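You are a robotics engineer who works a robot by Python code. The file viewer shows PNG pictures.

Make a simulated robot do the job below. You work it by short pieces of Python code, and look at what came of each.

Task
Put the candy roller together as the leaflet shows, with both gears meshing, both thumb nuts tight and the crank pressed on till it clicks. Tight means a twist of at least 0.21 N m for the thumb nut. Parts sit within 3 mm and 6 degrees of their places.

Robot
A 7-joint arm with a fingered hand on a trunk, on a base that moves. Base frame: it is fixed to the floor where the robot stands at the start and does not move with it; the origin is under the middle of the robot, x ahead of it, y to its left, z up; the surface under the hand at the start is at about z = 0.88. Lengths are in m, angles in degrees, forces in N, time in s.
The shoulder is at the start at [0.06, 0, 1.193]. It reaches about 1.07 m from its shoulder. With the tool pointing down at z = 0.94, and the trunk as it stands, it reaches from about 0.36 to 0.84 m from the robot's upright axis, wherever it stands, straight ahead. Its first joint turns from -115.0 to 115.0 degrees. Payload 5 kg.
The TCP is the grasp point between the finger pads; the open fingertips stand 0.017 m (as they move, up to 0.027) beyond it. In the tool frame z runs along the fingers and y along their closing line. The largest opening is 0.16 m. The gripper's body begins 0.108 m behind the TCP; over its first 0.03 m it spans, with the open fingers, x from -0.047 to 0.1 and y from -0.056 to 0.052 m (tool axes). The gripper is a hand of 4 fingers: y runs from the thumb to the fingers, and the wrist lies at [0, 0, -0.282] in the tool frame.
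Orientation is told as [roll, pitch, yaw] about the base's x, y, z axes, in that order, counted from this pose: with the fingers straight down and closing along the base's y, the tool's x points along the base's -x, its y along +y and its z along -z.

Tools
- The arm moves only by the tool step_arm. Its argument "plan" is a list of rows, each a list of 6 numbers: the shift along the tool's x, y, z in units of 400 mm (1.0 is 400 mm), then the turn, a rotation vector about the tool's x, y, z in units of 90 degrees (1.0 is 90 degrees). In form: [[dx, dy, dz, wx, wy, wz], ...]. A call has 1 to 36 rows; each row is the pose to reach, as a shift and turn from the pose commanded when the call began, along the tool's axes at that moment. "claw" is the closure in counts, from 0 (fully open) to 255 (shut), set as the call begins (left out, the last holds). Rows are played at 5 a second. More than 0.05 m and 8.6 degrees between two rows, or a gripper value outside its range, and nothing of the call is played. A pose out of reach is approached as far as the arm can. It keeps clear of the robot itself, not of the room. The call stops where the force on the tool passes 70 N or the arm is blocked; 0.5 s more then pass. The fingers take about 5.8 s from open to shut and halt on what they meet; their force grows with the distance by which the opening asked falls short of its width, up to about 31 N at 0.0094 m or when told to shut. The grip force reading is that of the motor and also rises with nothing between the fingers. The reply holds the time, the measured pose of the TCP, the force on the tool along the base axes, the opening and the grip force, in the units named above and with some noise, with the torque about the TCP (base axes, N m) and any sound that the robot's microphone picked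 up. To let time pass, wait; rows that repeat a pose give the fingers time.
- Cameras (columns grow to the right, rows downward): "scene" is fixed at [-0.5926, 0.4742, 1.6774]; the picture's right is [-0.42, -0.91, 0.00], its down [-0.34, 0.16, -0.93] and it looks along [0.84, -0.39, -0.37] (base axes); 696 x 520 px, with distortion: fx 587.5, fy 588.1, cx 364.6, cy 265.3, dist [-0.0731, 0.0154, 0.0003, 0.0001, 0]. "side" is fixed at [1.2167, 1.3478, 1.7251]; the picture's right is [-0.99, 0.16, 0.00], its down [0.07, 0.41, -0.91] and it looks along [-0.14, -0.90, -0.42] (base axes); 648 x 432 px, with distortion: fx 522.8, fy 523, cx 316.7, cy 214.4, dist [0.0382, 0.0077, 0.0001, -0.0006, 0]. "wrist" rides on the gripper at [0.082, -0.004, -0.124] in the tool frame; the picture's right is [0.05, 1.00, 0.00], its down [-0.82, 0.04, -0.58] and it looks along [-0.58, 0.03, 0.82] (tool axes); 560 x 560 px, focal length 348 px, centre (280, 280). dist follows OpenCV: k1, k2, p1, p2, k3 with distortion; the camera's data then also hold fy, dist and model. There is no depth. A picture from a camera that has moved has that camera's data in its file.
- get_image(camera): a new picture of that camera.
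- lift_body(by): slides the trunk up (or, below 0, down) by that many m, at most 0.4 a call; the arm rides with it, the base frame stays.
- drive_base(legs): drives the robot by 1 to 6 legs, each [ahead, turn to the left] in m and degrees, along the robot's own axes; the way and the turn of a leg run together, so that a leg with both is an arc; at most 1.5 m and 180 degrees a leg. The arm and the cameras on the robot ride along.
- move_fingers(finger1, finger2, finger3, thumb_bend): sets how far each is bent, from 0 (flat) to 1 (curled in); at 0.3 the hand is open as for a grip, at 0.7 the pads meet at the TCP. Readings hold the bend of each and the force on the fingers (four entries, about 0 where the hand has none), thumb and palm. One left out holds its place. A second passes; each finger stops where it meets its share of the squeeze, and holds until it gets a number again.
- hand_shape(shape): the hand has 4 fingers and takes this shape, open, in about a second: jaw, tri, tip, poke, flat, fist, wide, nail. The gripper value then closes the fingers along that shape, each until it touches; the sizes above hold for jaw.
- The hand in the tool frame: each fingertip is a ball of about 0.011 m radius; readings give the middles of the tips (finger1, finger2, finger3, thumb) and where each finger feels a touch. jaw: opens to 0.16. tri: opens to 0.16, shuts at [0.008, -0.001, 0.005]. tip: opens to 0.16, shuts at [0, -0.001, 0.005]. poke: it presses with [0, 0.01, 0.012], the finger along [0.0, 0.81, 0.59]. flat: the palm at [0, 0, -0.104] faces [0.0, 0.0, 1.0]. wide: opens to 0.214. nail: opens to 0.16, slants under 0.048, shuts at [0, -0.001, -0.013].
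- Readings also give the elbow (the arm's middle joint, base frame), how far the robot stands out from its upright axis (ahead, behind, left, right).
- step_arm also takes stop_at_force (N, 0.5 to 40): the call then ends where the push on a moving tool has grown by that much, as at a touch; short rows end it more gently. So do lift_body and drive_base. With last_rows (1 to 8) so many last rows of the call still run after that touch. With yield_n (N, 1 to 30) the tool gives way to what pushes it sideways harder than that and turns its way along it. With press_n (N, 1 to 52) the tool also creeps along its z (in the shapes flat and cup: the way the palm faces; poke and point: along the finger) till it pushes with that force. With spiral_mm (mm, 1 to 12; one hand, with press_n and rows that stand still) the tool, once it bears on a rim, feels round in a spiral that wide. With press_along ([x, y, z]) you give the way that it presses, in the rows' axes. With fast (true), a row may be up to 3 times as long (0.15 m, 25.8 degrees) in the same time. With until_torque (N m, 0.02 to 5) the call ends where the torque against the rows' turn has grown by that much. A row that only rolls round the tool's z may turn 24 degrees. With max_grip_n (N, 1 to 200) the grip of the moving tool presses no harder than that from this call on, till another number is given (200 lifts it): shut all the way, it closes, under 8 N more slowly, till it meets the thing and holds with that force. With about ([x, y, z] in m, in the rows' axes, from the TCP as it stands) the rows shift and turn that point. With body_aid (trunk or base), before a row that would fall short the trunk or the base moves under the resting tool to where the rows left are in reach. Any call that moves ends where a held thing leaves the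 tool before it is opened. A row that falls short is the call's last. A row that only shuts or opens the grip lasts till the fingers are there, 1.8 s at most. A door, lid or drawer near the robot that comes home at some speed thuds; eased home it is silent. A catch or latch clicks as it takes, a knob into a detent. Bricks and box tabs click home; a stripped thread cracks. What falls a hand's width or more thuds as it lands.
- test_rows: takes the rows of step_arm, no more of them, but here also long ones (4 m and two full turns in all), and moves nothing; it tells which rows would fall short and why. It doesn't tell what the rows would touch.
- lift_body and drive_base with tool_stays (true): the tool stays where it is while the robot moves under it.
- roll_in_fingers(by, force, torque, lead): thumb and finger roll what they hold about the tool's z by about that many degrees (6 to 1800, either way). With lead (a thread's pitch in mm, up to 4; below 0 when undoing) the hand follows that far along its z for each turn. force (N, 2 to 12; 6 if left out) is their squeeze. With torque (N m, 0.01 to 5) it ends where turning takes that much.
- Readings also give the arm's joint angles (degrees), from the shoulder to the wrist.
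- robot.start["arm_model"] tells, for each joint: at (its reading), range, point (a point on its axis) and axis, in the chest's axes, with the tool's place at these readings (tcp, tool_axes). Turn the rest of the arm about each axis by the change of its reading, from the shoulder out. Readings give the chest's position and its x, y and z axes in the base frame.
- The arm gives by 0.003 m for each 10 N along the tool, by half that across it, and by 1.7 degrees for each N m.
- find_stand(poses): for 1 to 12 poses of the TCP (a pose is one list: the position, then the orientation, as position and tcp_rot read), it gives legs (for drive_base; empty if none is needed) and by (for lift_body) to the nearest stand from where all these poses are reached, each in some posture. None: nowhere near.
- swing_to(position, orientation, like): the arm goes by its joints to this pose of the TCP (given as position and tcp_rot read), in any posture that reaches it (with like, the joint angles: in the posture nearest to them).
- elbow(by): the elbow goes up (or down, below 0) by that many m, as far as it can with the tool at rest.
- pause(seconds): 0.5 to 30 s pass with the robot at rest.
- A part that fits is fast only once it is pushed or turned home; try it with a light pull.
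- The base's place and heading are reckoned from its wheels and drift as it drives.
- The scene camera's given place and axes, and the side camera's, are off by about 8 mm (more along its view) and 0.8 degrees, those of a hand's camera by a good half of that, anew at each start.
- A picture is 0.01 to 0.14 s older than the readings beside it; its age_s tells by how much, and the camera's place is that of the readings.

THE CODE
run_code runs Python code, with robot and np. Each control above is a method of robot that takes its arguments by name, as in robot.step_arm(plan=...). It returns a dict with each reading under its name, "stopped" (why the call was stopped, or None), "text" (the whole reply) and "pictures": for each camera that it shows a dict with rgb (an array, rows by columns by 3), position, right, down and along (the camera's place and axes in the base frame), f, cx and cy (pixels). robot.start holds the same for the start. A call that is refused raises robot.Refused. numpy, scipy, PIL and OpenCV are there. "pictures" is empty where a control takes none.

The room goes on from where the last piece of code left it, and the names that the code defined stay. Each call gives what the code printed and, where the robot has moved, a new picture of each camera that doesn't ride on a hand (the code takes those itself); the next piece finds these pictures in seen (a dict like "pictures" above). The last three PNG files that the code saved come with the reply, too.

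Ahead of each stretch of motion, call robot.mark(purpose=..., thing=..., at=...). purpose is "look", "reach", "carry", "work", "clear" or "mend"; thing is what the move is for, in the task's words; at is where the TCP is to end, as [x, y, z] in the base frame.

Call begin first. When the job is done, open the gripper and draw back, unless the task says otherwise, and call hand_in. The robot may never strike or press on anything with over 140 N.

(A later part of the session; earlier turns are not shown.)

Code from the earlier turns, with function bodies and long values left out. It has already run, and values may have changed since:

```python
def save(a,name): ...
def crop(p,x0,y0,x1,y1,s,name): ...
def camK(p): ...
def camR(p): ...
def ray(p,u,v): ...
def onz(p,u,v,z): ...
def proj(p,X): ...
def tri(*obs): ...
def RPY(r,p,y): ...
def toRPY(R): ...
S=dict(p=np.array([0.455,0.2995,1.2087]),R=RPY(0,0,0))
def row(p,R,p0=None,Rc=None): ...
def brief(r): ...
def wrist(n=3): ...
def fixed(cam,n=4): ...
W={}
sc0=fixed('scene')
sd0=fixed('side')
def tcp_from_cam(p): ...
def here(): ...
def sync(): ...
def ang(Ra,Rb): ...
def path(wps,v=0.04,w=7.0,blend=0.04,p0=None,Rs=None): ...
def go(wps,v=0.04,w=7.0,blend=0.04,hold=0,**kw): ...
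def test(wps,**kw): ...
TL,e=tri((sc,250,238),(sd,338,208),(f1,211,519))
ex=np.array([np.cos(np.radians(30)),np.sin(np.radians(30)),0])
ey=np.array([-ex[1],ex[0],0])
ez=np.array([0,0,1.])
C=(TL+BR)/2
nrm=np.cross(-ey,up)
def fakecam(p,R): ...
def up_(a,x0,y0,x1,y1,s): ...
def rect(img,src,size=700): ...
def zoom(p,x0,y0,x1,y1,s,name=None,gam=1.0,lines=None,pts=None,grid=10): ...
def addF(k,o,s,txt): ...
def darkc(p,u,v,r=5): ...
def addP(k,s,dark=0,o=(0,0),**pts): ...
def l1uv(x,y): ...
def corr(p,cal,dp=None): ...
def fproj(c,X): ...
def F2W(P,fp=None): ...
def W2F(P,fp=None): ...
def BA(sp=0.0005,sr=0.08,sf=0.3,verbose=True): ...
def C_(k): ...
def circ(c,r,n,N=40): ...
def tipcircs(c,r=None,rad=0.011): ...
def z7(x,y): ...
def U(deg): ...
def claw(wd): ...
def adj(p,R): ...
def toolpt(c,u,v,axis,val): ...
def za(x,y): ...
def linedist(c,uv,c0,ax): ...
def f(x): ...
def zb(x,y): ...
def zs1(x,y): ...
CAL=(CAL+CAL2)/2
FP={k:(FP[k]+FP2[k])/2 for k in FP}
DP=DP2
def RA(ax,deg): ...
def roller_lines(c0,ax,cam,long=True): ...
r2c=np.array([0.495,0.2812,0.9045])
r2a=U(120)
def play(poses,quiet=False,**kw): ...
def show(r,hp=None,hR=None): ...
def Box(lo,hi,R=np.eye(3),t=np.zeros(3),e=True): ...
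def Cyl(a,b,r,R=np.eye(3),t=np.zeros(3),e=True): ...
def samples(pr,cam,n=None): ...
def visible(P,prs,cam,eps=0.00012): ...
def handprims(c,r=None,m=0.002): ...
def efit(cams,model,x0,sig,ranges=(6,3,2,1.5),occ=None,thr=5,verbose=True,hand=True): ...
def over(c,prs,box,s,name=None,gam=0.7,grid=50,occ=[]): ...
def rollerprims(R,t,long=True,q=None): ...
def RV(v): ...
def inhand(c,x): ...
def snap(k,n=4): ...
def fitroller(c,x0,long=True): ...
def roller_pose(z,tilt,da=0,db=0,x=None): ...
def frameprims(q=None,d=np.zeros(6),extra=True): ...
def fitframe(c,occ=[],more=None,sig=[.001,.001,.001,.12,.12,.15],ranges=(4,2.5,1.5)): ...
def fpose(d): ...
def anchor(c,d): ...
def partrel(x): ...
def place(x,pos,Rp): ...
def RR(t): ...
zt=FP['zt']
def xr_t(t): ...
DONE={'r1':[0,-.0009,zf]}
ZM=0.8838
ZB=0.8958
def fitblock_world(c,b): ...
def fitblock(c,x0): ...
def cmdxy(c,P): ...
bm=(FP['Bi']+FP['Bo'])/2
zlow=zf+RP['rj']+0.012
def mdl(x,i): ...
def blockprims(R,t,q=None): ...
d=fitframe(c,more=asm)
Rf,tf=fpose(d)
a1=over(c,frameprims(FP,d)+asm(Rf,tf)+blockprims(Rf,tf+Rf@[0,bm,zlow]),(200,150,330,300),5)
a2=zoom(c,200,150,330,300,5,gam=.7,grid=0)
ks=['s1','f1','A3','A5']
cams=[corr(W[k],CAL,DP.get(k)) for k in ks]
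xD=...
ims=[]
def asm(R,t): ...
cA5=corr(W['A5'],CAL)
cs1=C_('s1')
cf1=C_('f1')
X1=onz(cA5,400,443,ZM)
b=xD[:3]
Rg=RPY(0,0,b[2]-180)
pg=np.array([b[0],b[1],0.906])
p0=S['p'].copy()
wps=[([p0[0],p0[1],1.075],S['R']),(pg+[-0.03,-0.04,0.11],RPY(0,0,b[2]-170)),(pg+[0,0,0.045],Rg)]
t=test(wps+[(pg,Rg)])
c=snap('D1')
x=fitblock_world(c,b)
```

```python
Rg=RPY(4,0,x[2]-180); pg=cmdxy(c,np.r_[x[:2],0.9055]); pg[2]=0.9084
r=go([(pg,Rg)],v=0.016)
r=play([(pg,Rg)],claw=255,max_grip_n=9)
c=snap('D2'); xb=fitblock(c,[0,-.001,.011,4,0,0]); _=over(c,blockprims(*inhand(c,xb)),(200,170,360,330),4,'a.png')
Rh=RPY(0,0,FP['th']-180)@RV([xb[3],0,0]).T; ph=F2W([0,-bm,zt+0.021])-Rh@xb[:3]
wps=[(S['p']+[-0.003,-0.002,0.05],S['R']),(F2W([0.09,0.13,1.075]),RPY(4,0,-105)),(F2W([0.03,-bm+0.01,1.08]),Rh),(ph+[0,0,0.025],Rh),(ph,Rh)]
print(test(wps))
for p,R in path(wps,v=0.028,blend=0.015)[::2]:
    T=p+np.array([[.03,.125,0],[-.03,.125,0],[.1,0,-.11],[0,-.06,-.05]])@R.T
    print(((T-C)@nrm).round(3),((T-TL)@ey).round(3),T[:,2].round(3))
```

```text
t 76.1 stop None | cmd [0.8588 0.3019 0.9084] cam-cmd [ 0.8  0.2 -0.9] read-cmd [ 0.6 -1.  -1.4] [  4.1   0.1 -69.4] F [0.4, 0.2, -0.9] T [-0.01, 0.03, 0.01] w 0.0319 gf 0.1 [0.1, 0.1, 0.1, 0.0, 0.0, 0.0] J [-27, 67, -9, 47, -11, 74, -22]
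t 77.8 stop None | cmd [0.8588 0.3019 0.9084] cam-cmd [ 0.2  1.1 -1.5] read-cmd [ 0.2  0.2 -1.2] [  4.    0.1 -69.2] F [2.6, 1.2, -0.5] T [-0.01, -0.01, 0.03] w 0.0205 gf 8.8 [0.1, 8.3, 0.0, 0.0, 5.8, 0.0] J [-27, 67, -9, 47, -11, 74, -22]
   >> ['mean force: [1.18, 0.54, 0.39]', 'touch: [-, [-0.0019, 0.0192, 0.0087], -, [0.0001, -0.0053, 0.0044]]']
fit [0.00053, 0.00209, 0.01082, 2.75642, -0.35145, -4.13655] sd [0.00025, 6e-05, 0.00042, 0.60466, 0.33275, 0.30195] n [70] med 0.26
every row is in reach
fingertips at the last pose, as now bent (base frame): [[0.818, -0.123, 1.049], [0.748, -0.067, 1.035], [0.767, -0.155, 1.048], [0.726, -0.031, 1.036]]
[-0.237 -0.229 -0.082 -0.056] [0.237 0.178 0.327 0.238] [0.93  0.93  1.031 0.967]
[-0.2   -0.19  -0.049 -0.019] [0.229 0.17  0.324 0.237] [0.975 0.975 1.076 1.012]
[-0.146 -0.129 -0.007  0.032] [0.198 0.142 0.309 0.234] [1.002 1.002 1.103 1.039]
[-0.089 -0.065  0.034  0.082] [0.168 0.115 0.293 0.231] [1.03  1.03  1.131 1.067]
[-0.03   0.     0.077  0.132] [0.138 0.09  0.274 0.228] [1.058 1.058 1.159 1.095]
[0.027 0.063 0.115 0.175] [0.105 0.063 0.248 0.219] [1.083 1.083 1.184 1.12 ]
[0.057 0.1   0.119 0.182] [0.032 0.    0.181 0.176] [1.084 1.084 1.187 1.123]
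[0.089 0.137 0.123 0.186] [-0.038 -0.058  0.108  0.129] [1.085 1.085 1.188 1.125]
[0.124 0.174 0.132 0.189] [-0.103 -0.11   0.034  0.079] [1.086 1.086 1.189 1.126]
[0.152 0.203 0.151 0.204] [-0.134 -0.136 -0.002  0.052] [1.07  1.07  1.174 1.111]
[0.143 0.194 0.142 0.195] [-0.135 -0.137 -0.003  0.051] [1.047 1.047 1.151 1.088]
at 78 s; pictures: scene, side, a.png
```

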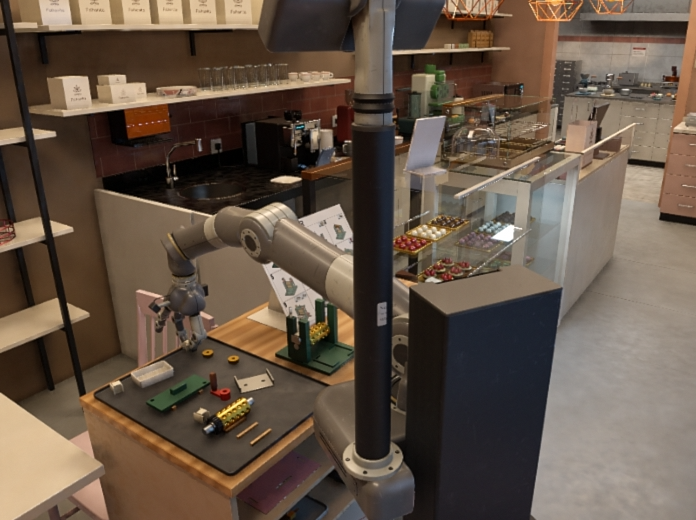

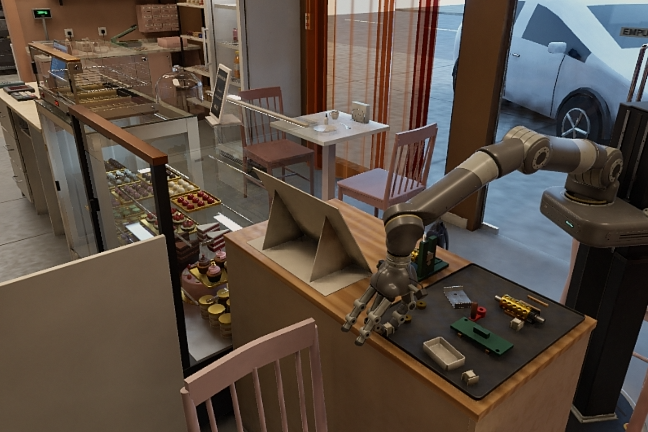

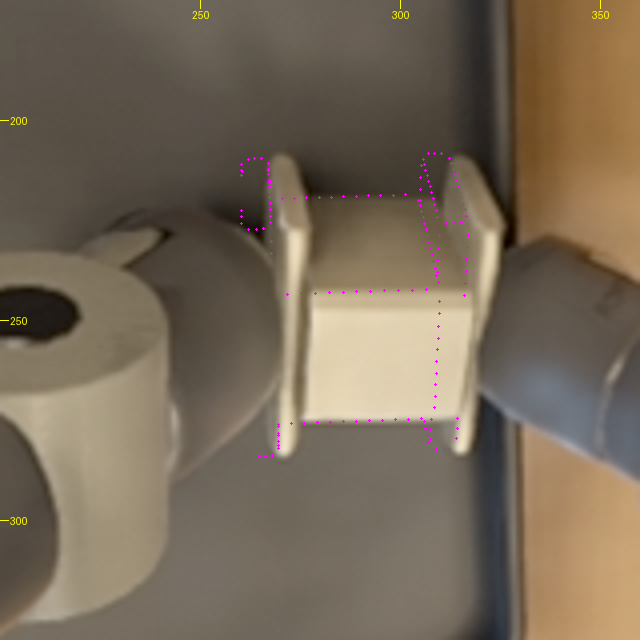

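```python
robot.mark(purpose='carry',thing='bearing block',at=(F2W([0,-bm,zlow+0.02])).tolist())
r=go([(S['p']+[0,0,0.035],S['R'])],v=0.014); print(r['fingertips'])
def touchmid(r):
    T=[t for t in r['touch'] if not isinstance(t,str)] if isinstance(r.get('touch'),list) else [eval(s) for s in __import__('re').findall(r'\[[-0-9., e]+\]',r['touch'])]
    return (np.mean(T[:-1],0)+np.array(T[-1]))/2
m=touchmid(r); print(m)
c=snap('D3'); xb=fitblock(c,[0,m[1],.011,3,0,-2]); _=over(c,blockprims(*inhand(c,xb)),(200,170,360,330),4,'a.png')
```

```text
t 79.2 stop None | cmd [0.8588 0.3019 0.9434] cam-cmd [ 0.8  0.1 -1.6] read-cmd [ 0.  -0.8 -1.4] [  4.    0.1 -69.1] F [-0.4, 0.1, -0.6] T [-0.05, -0.03, 0.0] w 0.0198 gf 8.4 [0.1, 8.2, 0.0, 0.1, 8.2, 0.0] J [-27, 64, -9, 47, -13, 77, -23]
   >> ['touch: [-, [0.0, 0.0155, 0.005], -, [0.0001, -0.0074, 0.0039]]']
[[0.0298, 0.0959, 0.0043], [-0.0007, 0.0243, 0.0056], [-0.03, 0.0965, 0.0032], [0.0001, -0.0182, 0.0038]]
Traceback (most recent call last):
  File "code48", line 7, in <module>
    m=touchmid(r); print(m)
  File "code48", line 6, in touchmid
    return (np.mean(T[:-1],0)+np.array(T[-1]))/2
            ~~~~~~~^^^^^^^^^^
ValueError: setting an array element with a sequence. The requested array has an inhomogeneous shape after 1 dimensions. The detected shape was (3,) + inhomogeneous part.
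at 79 s; pictures: scene, side
```

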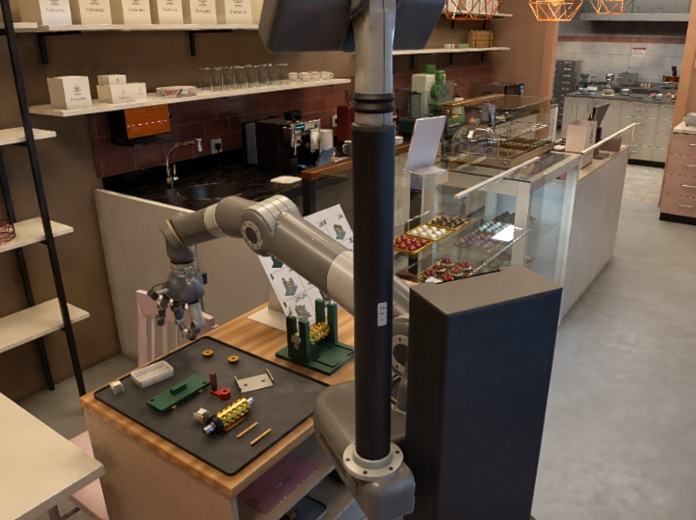

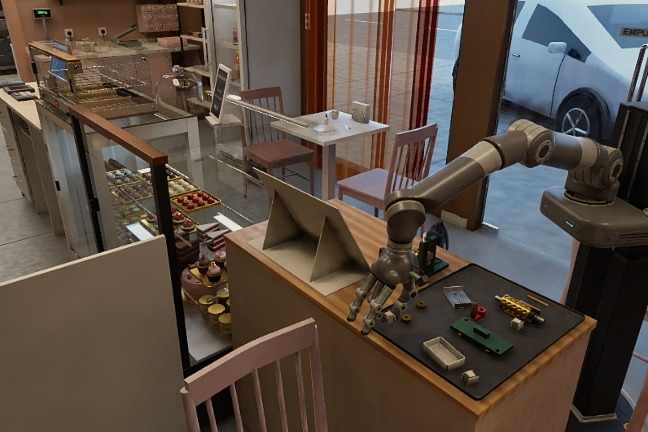

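```python
def touchmid(r):
    T=[t for t in r['touch'] if t is not None and not isinstance(t,str)]
    return (np.mean(T[:-1],0)+np.array(T[-1]))/2
m=touchmid(r); print(m)
c=snap('D3'); xb=fitblock(c,[0,m[1],.011,3,0,-2]); _=over(c,blockprims(*inhand(c,xb)),(200,170,360,330),4,'a.png')
Rh=RPY(0,0,FP['th']-180)@RV(xb[3:6]).T; ph=F2W([0,-bm,zt+0.022])-Rh@xb[:3]
wps=[(F2W([0.09,0.16,1.06]),RPY(4,0,-110)),(F2W([0.03,-bm+0.02,1.085]),Rh),(ph+[0,0,0.025],Rh),(ph,Rh)]
r=go(wps,v=0.028,blend=0.015); print(r['fingertips'])
c=snap('D4'); xb=fitblock(c,[xb[0],touchmid(r)[1],*xb[2:]])
d=fitframe(c,blockprims(*inhand(c,xb)),more=asm); anchor(c,d); pp,Rp=partrel(xb); print(pp-[0,-bm,zt],toRPY(Rp))
_=over(c,frameprims(FP,d)+asm(*fpose(d))+blockprims(*inhand(c,xb)),(120,40,400,340),3.4,'b.png')
```

```text
[0.0001 0.004  0.0044]
fit [0.00033, 0.00397, 0.01153, 1.80527, -0.71098, -3.02218] sd [0.00019, 5e-05, 0.00033, 0.31537, 0.28456, 0.23472] n [137] med 0.32
t 83.5 stop None | cmd [ 0.7344 -0.0435  1.0431] cam-cmd [-0.8 -1.  -2.2] read-cmd [ 0.3  0.3 -2.4] [   1.8    0.7 -151.3] F [0.2, 0.2, 0.5] T [0.01, -0.02, 0.03] w 0.02 gf 8.9 [0.0, 8.2, 0.0, 0.0, 8.3, 0.0] J [-21, 34, -33, 94, 2, 66, 25]
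   >> ['touch: [-, [-0.0002, 0.0152, 0.0045], -, [-0.0002, -0.0078, 0.0035]]']
[[0.0298, 0.0959, 0.0043], [-0.0007, 0.0243, 0.0056], [-0.03, 0.0965, 0.0032], [0.0001, -0.0182, 0.0038]]
fit [0.0005, 0.00371, 0.01147, 3.6995, 0.01357, -0.47377] sd [0.00017, 5e-05, 0.00031, 0.26809, 0.24077, 0.16818] n [136] med 0.19
fit [-0.00021, -0.00077, -4e-05, 0.11438, -0.1209, -0.07106] sd [3e-05, 3e-05, 7e-05, 0.02516, 0.02476, 0.02073] n [1192] med 0.38
[-0.0003  0.0004  0.0199] [ -1.8092   0.5679 177.4781]
at 84 s; pictures: scene, side, a.png, b.png
```

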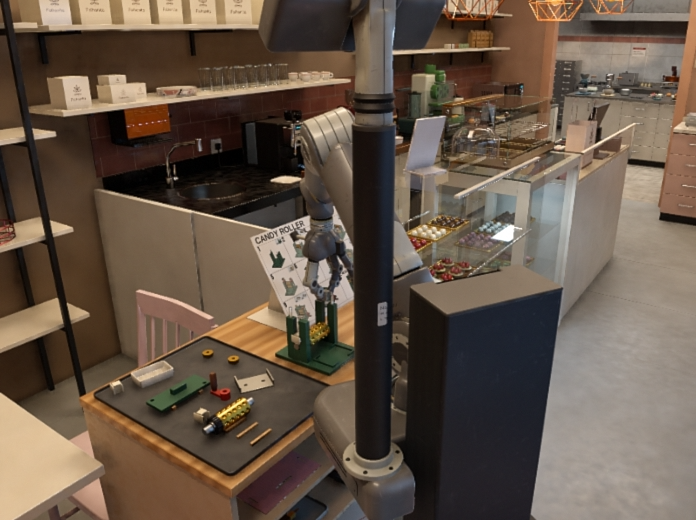

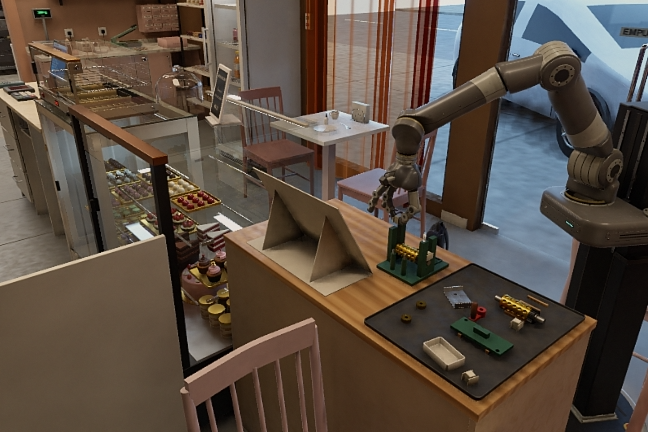

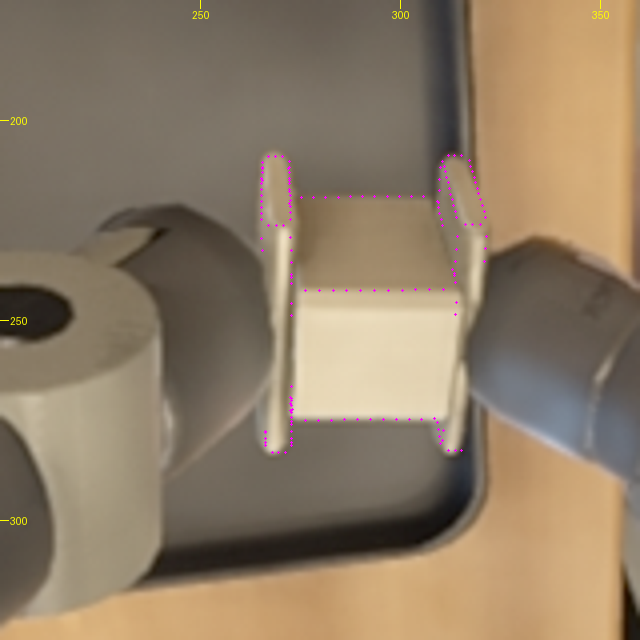

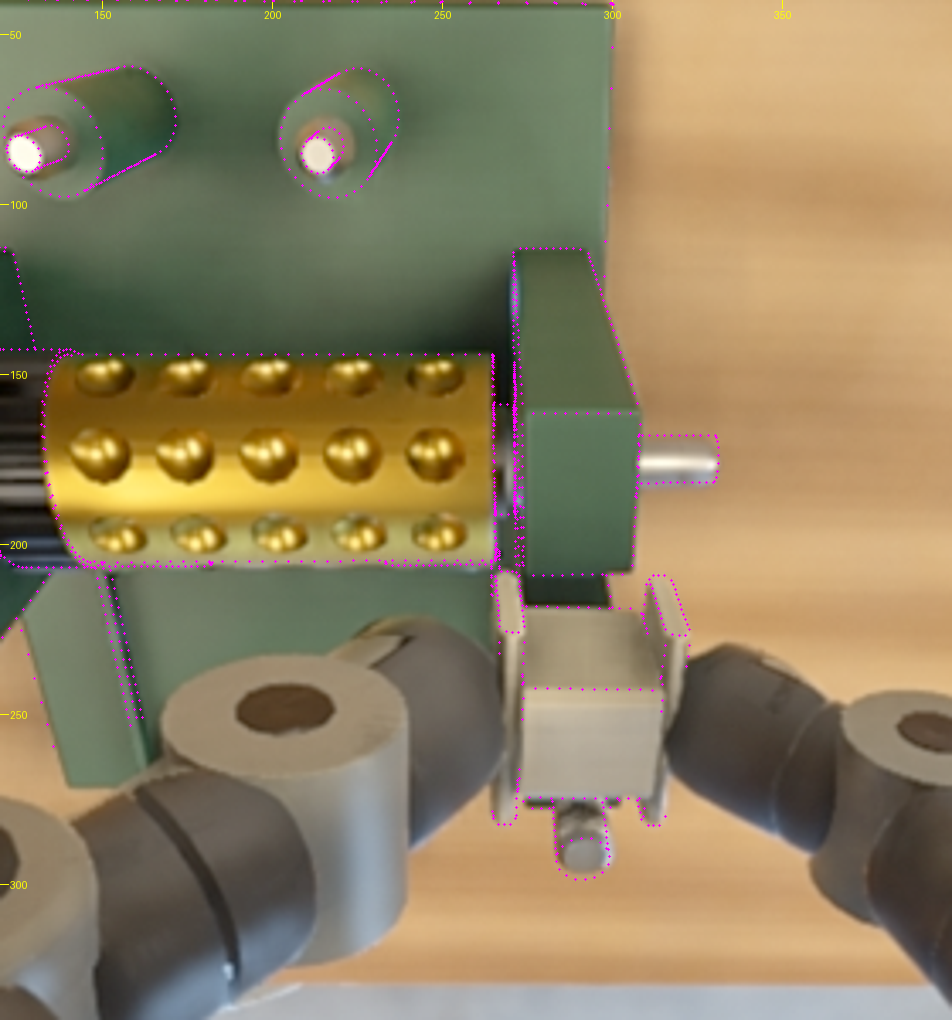

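```python
xb[4]=0; xb[5]=-0.3
zs_=list(zt+np.array([.017,.014,.011,.008,.004,.0,-.005]))+list(np.linspace(zt-.010,0.9625,8))
r=play([place(xb,[0,-bm,z],RPY(0,0,180)) for z in zs_],stop_at_force=4)
c=snap('D5'); d=fitframe(c,blockprims(*inhand(c,xb)),more=asm); anchor(c,d); pp,Rp=partrel(xb); print(pp-[0,-bm,0],toRPY(Rp))
if pp[2]<0.972 and r['finger_force']>4:
    robot.mark(purpose='clear',thing='bearing block',at=(S['p']*[1,1,0]+[0,0,1.075]).tolist())
    r=play([(S['p'],S['R'])],claw=claw(0.042))
    c=snap('D6'); d=fitframe(c,more=asm)
Rf,tf=fpose(d)
a1=over(c,frameprims(FP,d)+asm(Rf,tf)+blockprims(Rf,tf+Rf@[0,-bm,zlow]),(220,150,350,300),5)
a2=zoom(c,220,150,350,300,5,gam=.7,grid=0); save(np.hstack([a1,a2]),'a.png')
```

```text
t 87.4 stop stopped in row 15: the force on the tool changed by as much as was asked; the commanded pose now lies on the row's line, as far along as the tool got | cmd [ 0.7345 -0.0434  0.9759] cam-cmd [ 0.3  0.4 -0.9] read-cmd [-1.  -0.7 -1.6] [   3.6    0.3 -148.9] F [-0.5, 0.2, 1.5] T [0.01, -0.01, 0.02] w 0.02 gf 8.5 [0.1, 8.5, 0.0, 0.1, 8.9, 0.0] J [-20, 38, -31, 98, 7, 56, 25]
   >> ['touch: [-, [-0.0005, 0.0162, 0.0051], -, [0.0003, -0.009, 0.0059]]']
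fit [0.00119, 0.00085, 0.00024, -0.05409, 0.48171, -0.10969] sd [3e-05, 2e-05, 4e-05, 0.02304, 0.01954, 0.01856] n [768] med 0.33
[-0.0002 -0.0001  0.9637] [  0.1036   0.7617 179.7491]
t 88.9 stop None | cmd [ 0.7345 -0.0434  0.9759] cam-cmd [ 1.  -0.   0.3] read-cmd [-0.5  0.7 -0.8] [   3.4    0.5 -149. ] F [0.9, 0.0, 3.7] T [0.12, 0.06, 0.02] w 0.0482 gf 0.1 [0.0, 0.1, 0.0, 0.1, 3.2, 0.0] J [-20, 38, -31, 98, 6, 56, 25]
   >> ['mean force: [0.24, -0.26, 1.52]', 'touch: [-, -, -, [-0.0011, -0.045, 0.0179]]']
fit [0.0017, 0.0003, 0.00051, 0.09657, 0.26675, -0.12484] sd [3e-05, 3e-05, 4e-05, 0.02423, 0.02491, 0.02075] n [856] med 0.38
at 89 s; pictures: scene, side, a.png
```

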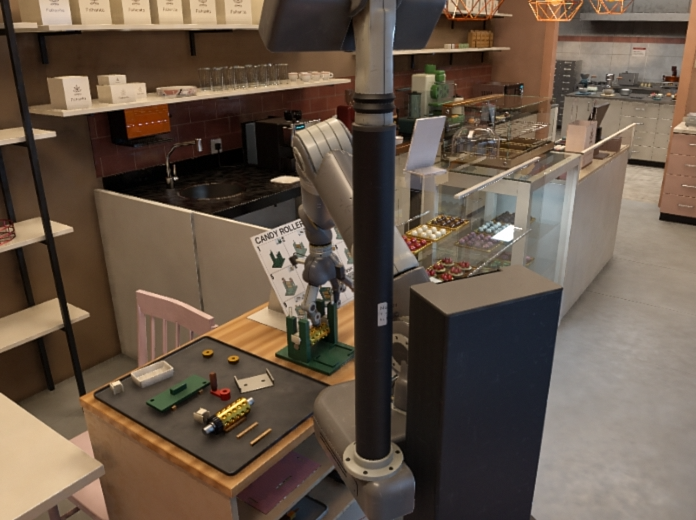

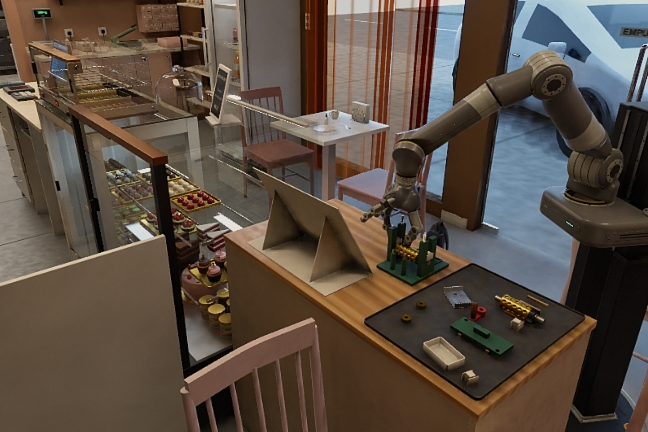

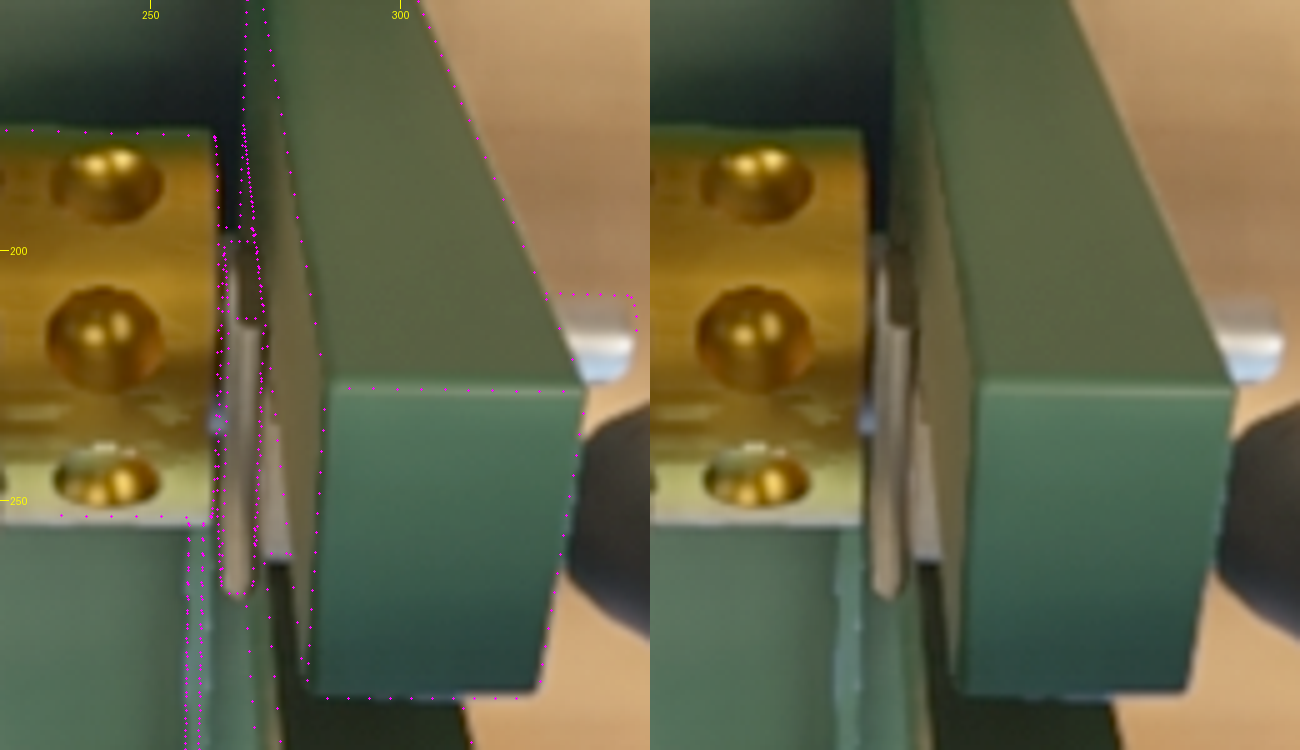

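```python
DONE['br']=[0,-bm,zlow]
robot.mark(purpose='reach',thing='upper roller',at=[0.4965,0.2786,0.903])
p0=S['p'].copy()
r=go([([p0[0],p0[1],1.08],S['R']),([0.66,0.06,1.085],RPY(0,0,-85))],v=0.03,w=7.5,blend=0.012)
r=robot.hand_shape(shape='jaw'); S['r']=r; show(r)
c=snap('g1'); d=fitframe(c,more=asm); Rf,tf=fpose(d)
_=over(c,frameprims(FP,d)+asm(Rf,tf),(160,60,480,400),3.4,'a.png')
```

```text
t 92.3 stop None | cmd [0.66  0.06  1.085] cam-cmd [-0.7  0.2  1.1] read-cmd [-1.   0.3  0.5] [ -0.1   0.  -85.3] F [0.7, -0.2, -0.1] T [0.01, 0.0, 0.02] w 0.0408 gf 0.0 [0.0, 0.1, 0.1, 0.0, 0.0, 0.0] J [-22, 19, -18, 105, -11, 67, -22]
t 93.2 stop None | cmd [0.66  0.06  1.085] cam-cmd [-0.4  0.2  0.8] read-cmd [-0.7  0.3  0.3] [ -0.1  -0.  -85.2] F [-0.1, -0.8, 0.0] T [0.01, 0.02, 0.05] w 0.1601 gf 0.2 [0.1, 0.0, 0.0, 0.0, 0.0, 0.0] J [-22, 19, -18, 105, -11, 67, -22]
fit [9e-05, 0.00032, 0.00071, -0.02448, 0.0185, 0.0831] sd [3e-05, 4e-05, 7e-05, 0.02176, 0.02114, 0.01725] n [1535] med 0.28
at 93 s; pictures: scene, side, a.png
```

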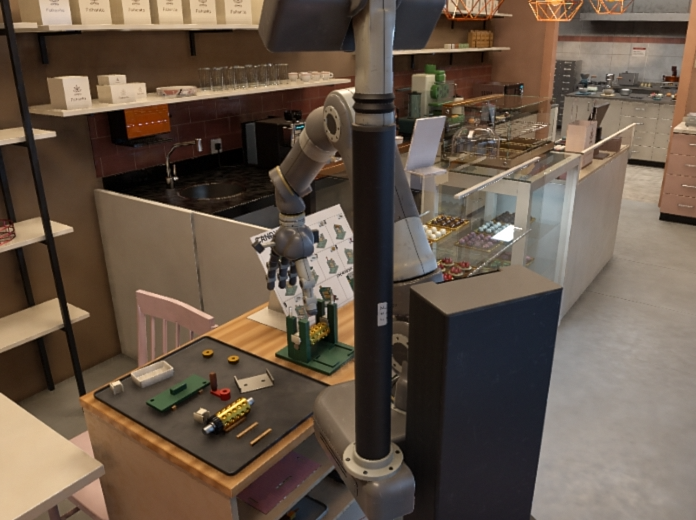

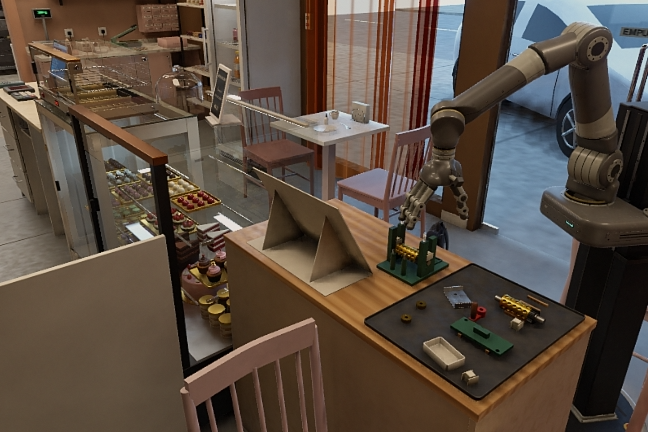

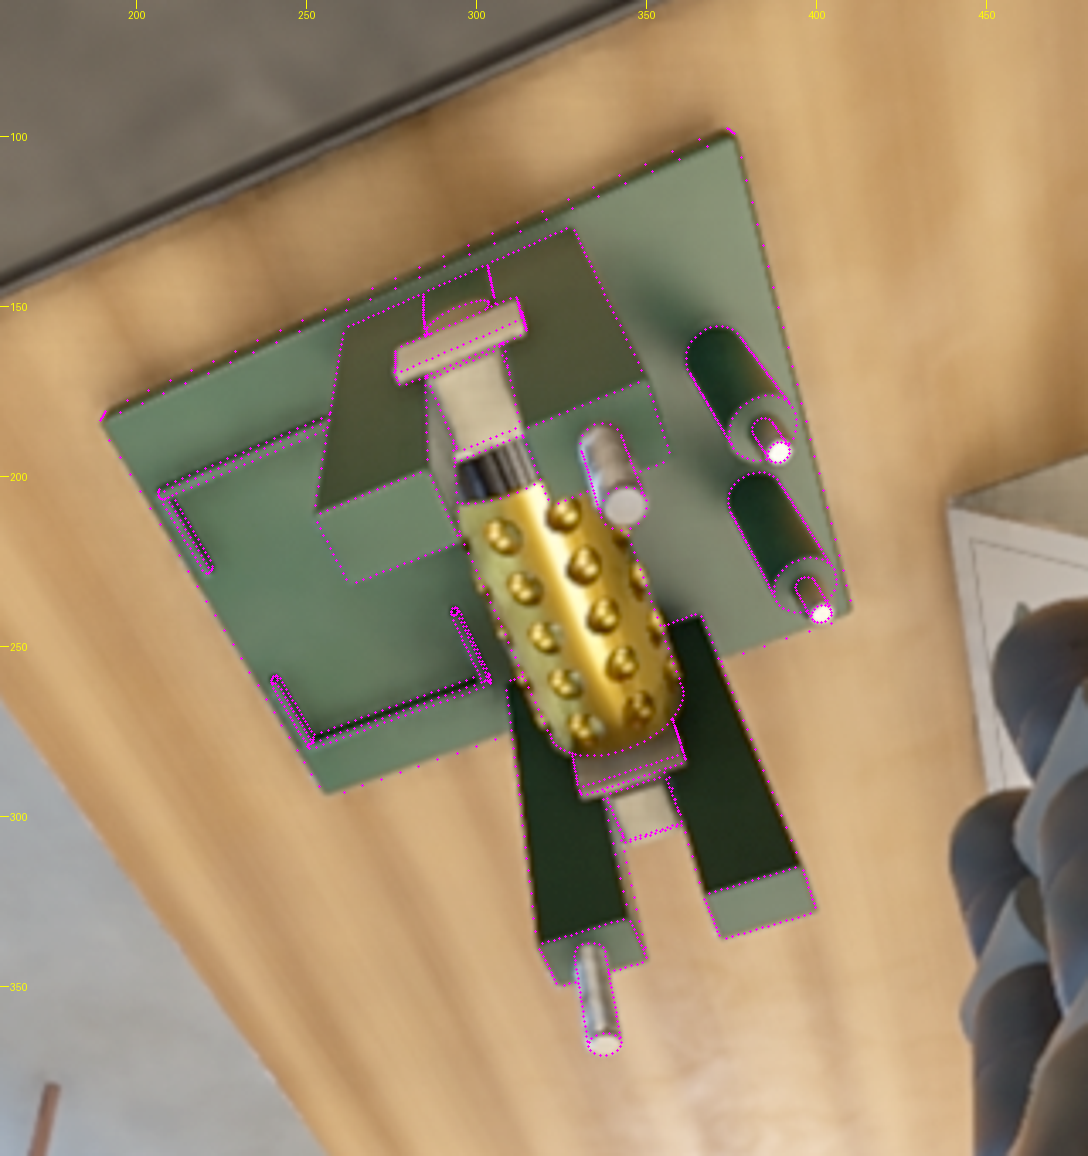

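```python
def sweep(p0,y0,p1,y1,n):
    return [(np.array(p0)+(np.array(p1)-np.array(p0))*t,RPY(0,0,y0+(y1-y0)*t)) for t in np.linspace(0,1,n+1)[1:]]
pg=r2c-0.002*r2a; pg[2]=0.9025
w1=sweep(S['p'],-85,pg+[0,0,0.11],-240,2)+[(pg,RPY(0,0,-240))]
print(test(w1))
print(test(w1+[(pg+[0,0,0.15],RPY(0,0,-240)),(F2W([0,0,1.08]),RPY(0,0,-238)),(F2W([0,0,.97]),RPY(0,0,-238))]))
w2=sweep(S['p'],-85,pg+[0,0,0.11],120,2)+[(pg,RPY(0,0,120))]
print(test(w2))
```

```text
every row is in reach
fingertips at the last pose, as now bent (base frame): [[0.432, 0.208, 0.896], [0.419, 0.235, 0.895], [0.402, 0.26, 0.896], [0.573, 0.324, 0.896]]
every row is in reach
fingertips at the last pose, as now bent (base frame): [[0.644, -0.07, 0.963], [0.629, -0.043, 0.962], [0.612, -0.019, 0.963], [0.78, 0.051, 0.963]]
every row is in reach
fingertips at the last pose, as now bent (base frame): [[0.432, 0.208, 0.896], [0.419, 0.235, 0.895], [0.402, 0.26, 0.896], [0.573, 0.324, 0.896]]
at 93 s; pictures: scene, side
```

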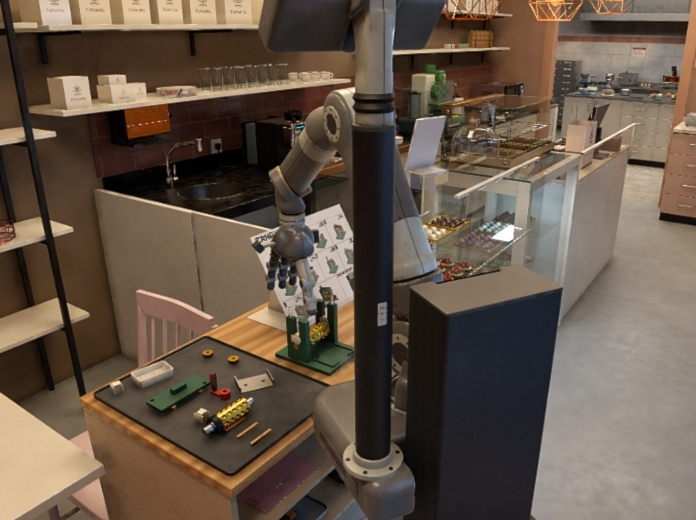

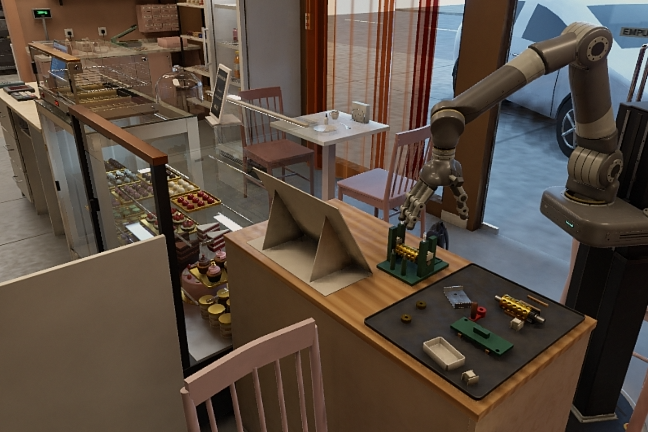

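```python
pg=r2c-0.004*r2a; pg[2]=0.9025; Rg=RPY(0,0,-240)
r=go(sweep(S['p'],-85,pg+[0.01,-0.01,0.10],-232,2)+[(pg+[0,0,0.052],Rg)],v=0.025,w=8,blend=0.015,claw=claw(0.048))
c=snap('r2a')
def fitroller(c,x0,long=True): return efit([c],lambda x,i:rollerprims(*inhand2(c,x,long),long),x0,[.004,.004,.004,.01,3,3],ranges=(10,6,3,2,1.5))
FLIP=RA(ez,180)
def inhand2(c,x,long=False):
    R,t=inhand(c,x); return (R if long else R@FLIP),t
x=fitroller(c,list(c['R'].T@(r2c-c['tcp']))+[0,0,0],False); print(inhand(c,x)[1])
_=over(c,rollerprims(*inhand2(c,x),False)+blockprims(RA(ez,35),np.array([.5293,.3341,ZB])),(100,0,480,400),2.4,'a.png')
```

```text
t 98.1 stop None | cmd [0.497  0.2777 0.9545] cam-cmd [1.  1.  0.3] read-cmd [-0.6  0.2 -0.9] [ -0.1  -0.1 119.9] F [-0.3, 0.0, 0.1] T [0.06, -0.05, -0.01] w 0.049 gf 0.1 [0.1, 0.0, 0.0, 0.0, 0.0, 0.0] J [-71, 27, -37, 123, 16, 44, 154]
fit [-0.00488, 0.00018, 0.05234, -0.0, -0.53878, 0.08537] sd [0.0001, 4e-05, 0.0002, 0.01, 0.15387, 0.04672] n [278] med 0.36
[0.4954 0.283  0.9024]
at 98 s; pictures: scene, side, a.png
```

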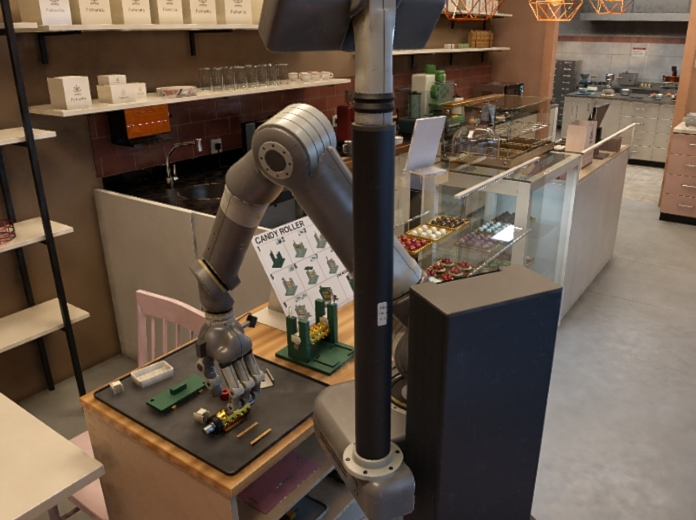

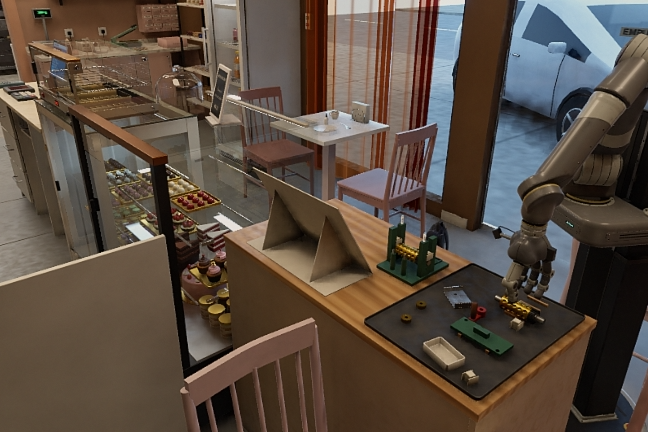

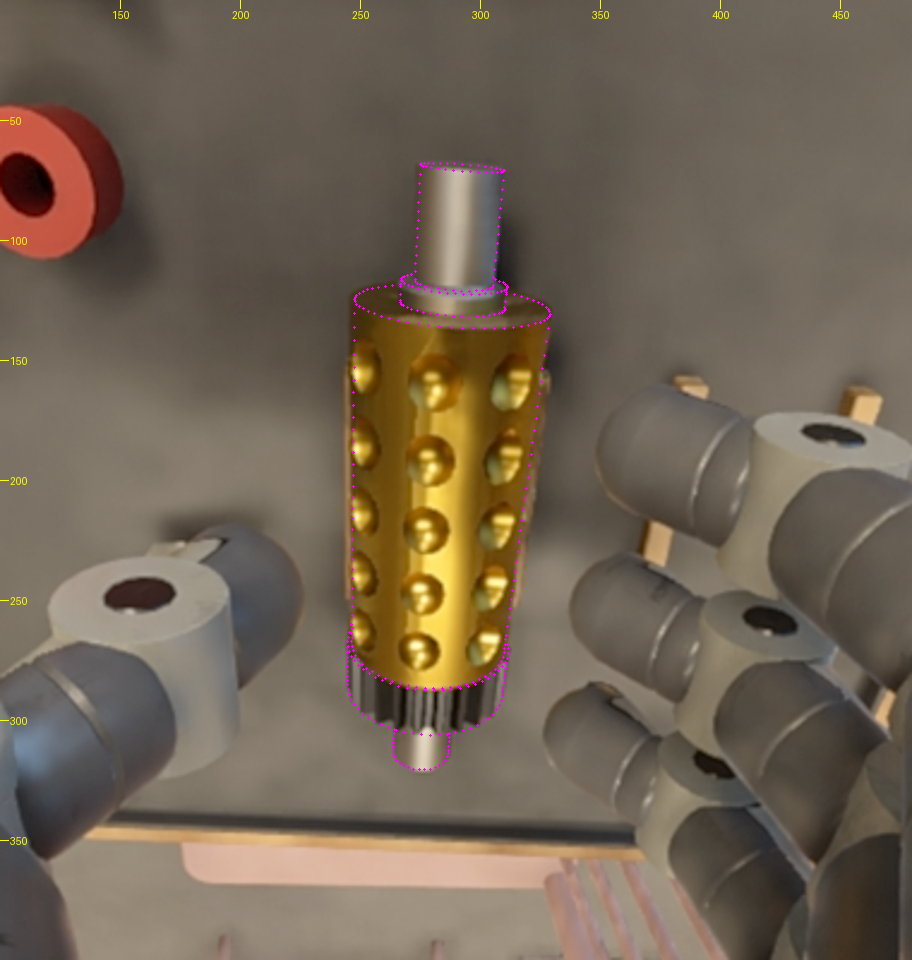

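```python
pg=S['p']+Rg@np.array([-0.0005,0.001,0]); pg[2]=0.9021
r=go([(pg,Rg)],v=0.015)
if abs(r['ft_force'][2])<12:
    r=play([(pg,Rg)]*2,claw=255,max_grip_n=20)
    c=snap('r2b'); x=fitroller(c,[-.004,-.0015,-.0015,0,0,0],False)
    robot.mark(purpose='carry',thing='upper roller',at=F2W([0,0,0.973]).tolist())
    r=play([(pg+[0,0,z],Rg) for z in [.002,.006,.011,.017,.023,.028,.03]])
    c=snap('r2c'); x=fitroller(c,x,False)
_=over(c,rollerprims(*inhand2(c,x),False),(60,0,500,440),2,'a.png')
```

```text
t 99.7 stop None | cmd [0.4959 0.2777 0.9021] cam-cmd [0.8 1.9 0.6] read-cmd [-1.4 -0.4  0. ] [ -0.1  -0.1 119.9] F [-0.7, -0.4, 2.4] T [-0.1, 0.08, 0.03] w 0.0491 gf 0.2 [1.6, 0.8, 0.4, 0.0, 0.0, 0.0] J [-67, 33, -32, 123, 24, 37, 151]
   >> ['touch: [[0.0309, 0.0342, 0.0181], [0.0, 0.034, 0.0182], [-0.0295, 0.0323, 0.0175], -]']
t 101.0 stop None | cmd [0.4959 0.2777 0.9021] cam-cmd [0.8 2.1 0.6] read-cmd [-1.3 -0.3  0.1] [ -0.1  -0.1 119.9] F [-0.6, -0.5, 4.1] T [0.0, 0.0, 0.01] w 0.04 gf 5.6 [1.3, 2.2, 1.9, 0.1, 4.9, 0.1] J [-67, 33, -32, 123, 24, 37, 151]
   >> ['mean force: [-0.91, -0.54, 4.04]', 'touch: [[0.0279, 0.0238, 0.0117], [-0.0002, 0.0239, 0.013], [-0.0303, 0.0244, 0.0117], [-0.0003, -0.0257, 0.01]]']
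fit [-0.00314, -0.00109, -0.00013, -0.0, -0.11315, -0.00926] sd [6e-05, 3e-05, 9e-05, 0.01, 0.07602, 0.03272] n [239] med 0.27
t 102.7 stop stopped in row 7: the held thing left the tool; the commanded pose is now the measured one | cmd [0.4969 0.2785 0.9318] cam-cmd [0.8 0.3 0.2] read-cmd [-0.8 -0.3 -0.2] [ -0.3  -0.1 119.9] F [-0.2, -0.5, -0.2] T [0.01, -0.01, -0.02] w 0.025 gf 0.1 [0.0, 0.0, 0.1, 0.1, 0.0, 0.0] J [-70, 30, -35, 123, 19, 41, 153]
fit [-0.00258, 0.00072, 0.00122, -0.0, 0.24399, -1.14512] sd [6e-05, 7e-05, 0.00014, 0.01, 0.10917, 0.08982] n [78] med 0.25
at 103 s; pictures: scene, side, a.png
```

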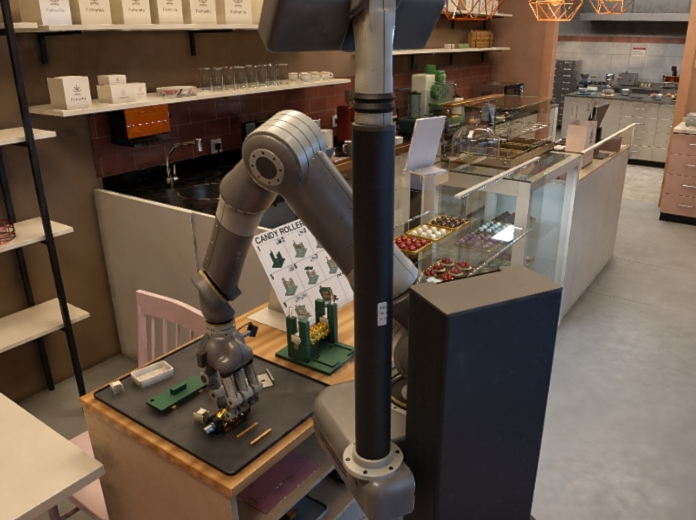

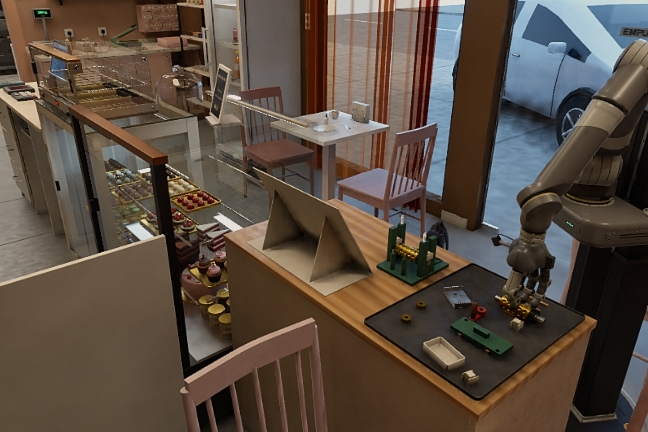

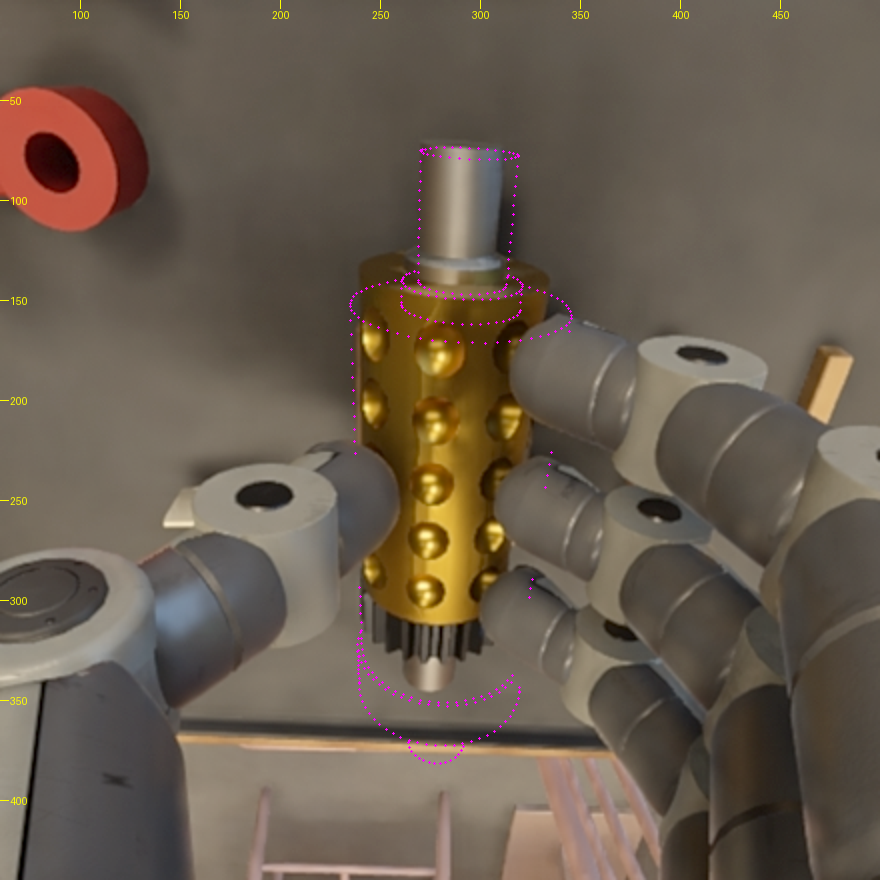

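```python
c=corr(W['r2c'],CAL); x=fitroller(c,[-.003,-.001,.029,0,0,0],False)
Rg=RPY(0,0,-240); pg=S['p']+Rg@np.array([x[0]+0.0025,x[1]+0.001,x[2]-0.0016]); print(pg)
robot.mark(purpose='mend',thing='upper roller',at=pg.tolist())
r=play([(S['p'],Rg)],claw=claw(0.048))
r=go([(pg,Rg)],v=0.012)
r=play([(pg,Rg)]*2,claw=255,max_grip_n=19); print(r['fingertips'])
c=snap('r2d'); x=fitroller(c,[-.003,-.001,.0016,0,0,0],False)
```

```text
fit [-0.00375, -0.00057, 0.02921, 0.0, -0.10278, 0.07339] sd [7e-05, 4e-05, 0.00015, 0.01, 0.1156, 0.04223] n [186] med 0.23
[0.4959 0.2794 0.9042]
t 103.6 stop None | cmd [0.4969 0.2785 0.9318] cam-cmd [0.9 0.4 0.1] read-cmd [-0.7 -0.2 -0.4] [ -0.3  -0.1 119.9] F [-0.3, -0.5, -0.6] T [-0.04, 0.01, -0.02] w 0.0489 gf 0.1 [0.0, 0.0, 0.0, 0.0, 0.0, 0.1] J [-70, 30, -35, 123, 19, 41, 153]
t 104.8 stop None | cmd [0.4959 0.2794 0.9042] cam-cmd [ 0.1 -0.8  0.1] read-cmd [-1.4 -0.4  0.3] [ -0.1  -0.1 120. ] F [0.4, 0.5, 0.8] T [-0.02, 0.01, 0.02] w 0.0479 gf 0.1 [0.0, 0.0, 0.0, 0.1, 0.1, 0.1] J [-68, 33, -32, 123, 24, 38, 151]
t 106.2 stop None | cmd [0.4959 0.2794 0.9042] cam-cmd [ 0.  -0.8  0.5] read-cmd [-1.6 -0.4  0.8] [ -0.   -0.2 120. ] F [-1.4, -0.6, 2.0] T [-0.01, 0.06, 0.03] w 0.0359 gf 19.0 [5.9, 5.3, 5.8, 0.0, 16.5, 0.0] J [-68, 33, -32, 123, 24, 38, 151]
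   >> ['mean force: [-0.26, -0.17, 0.84]', 'touch: [[0.029, 0.0204, 0.008], [0.0005, 0.0209, 0.0084], [-0.0299, 0.0208, 0.0081], [0.0008, -0.0206, 0.0053]]']
[[0.0301, 0.0278, 0.0059], [0.0009, 0.0278, 0.0067], [-0.0301, 0.0274, 0.0065], [-0.0002, -0.0293, 0.0037]]
fit [-0.00381, 0.00049, 0.00401, -0.0, -1.29566, 0.25544] sd [7e-05, 3e-05, 0.00012, 0.01, 0.08763, 0.03689] n [199] med 0.35
at 106 s; pictures: scene, side
```

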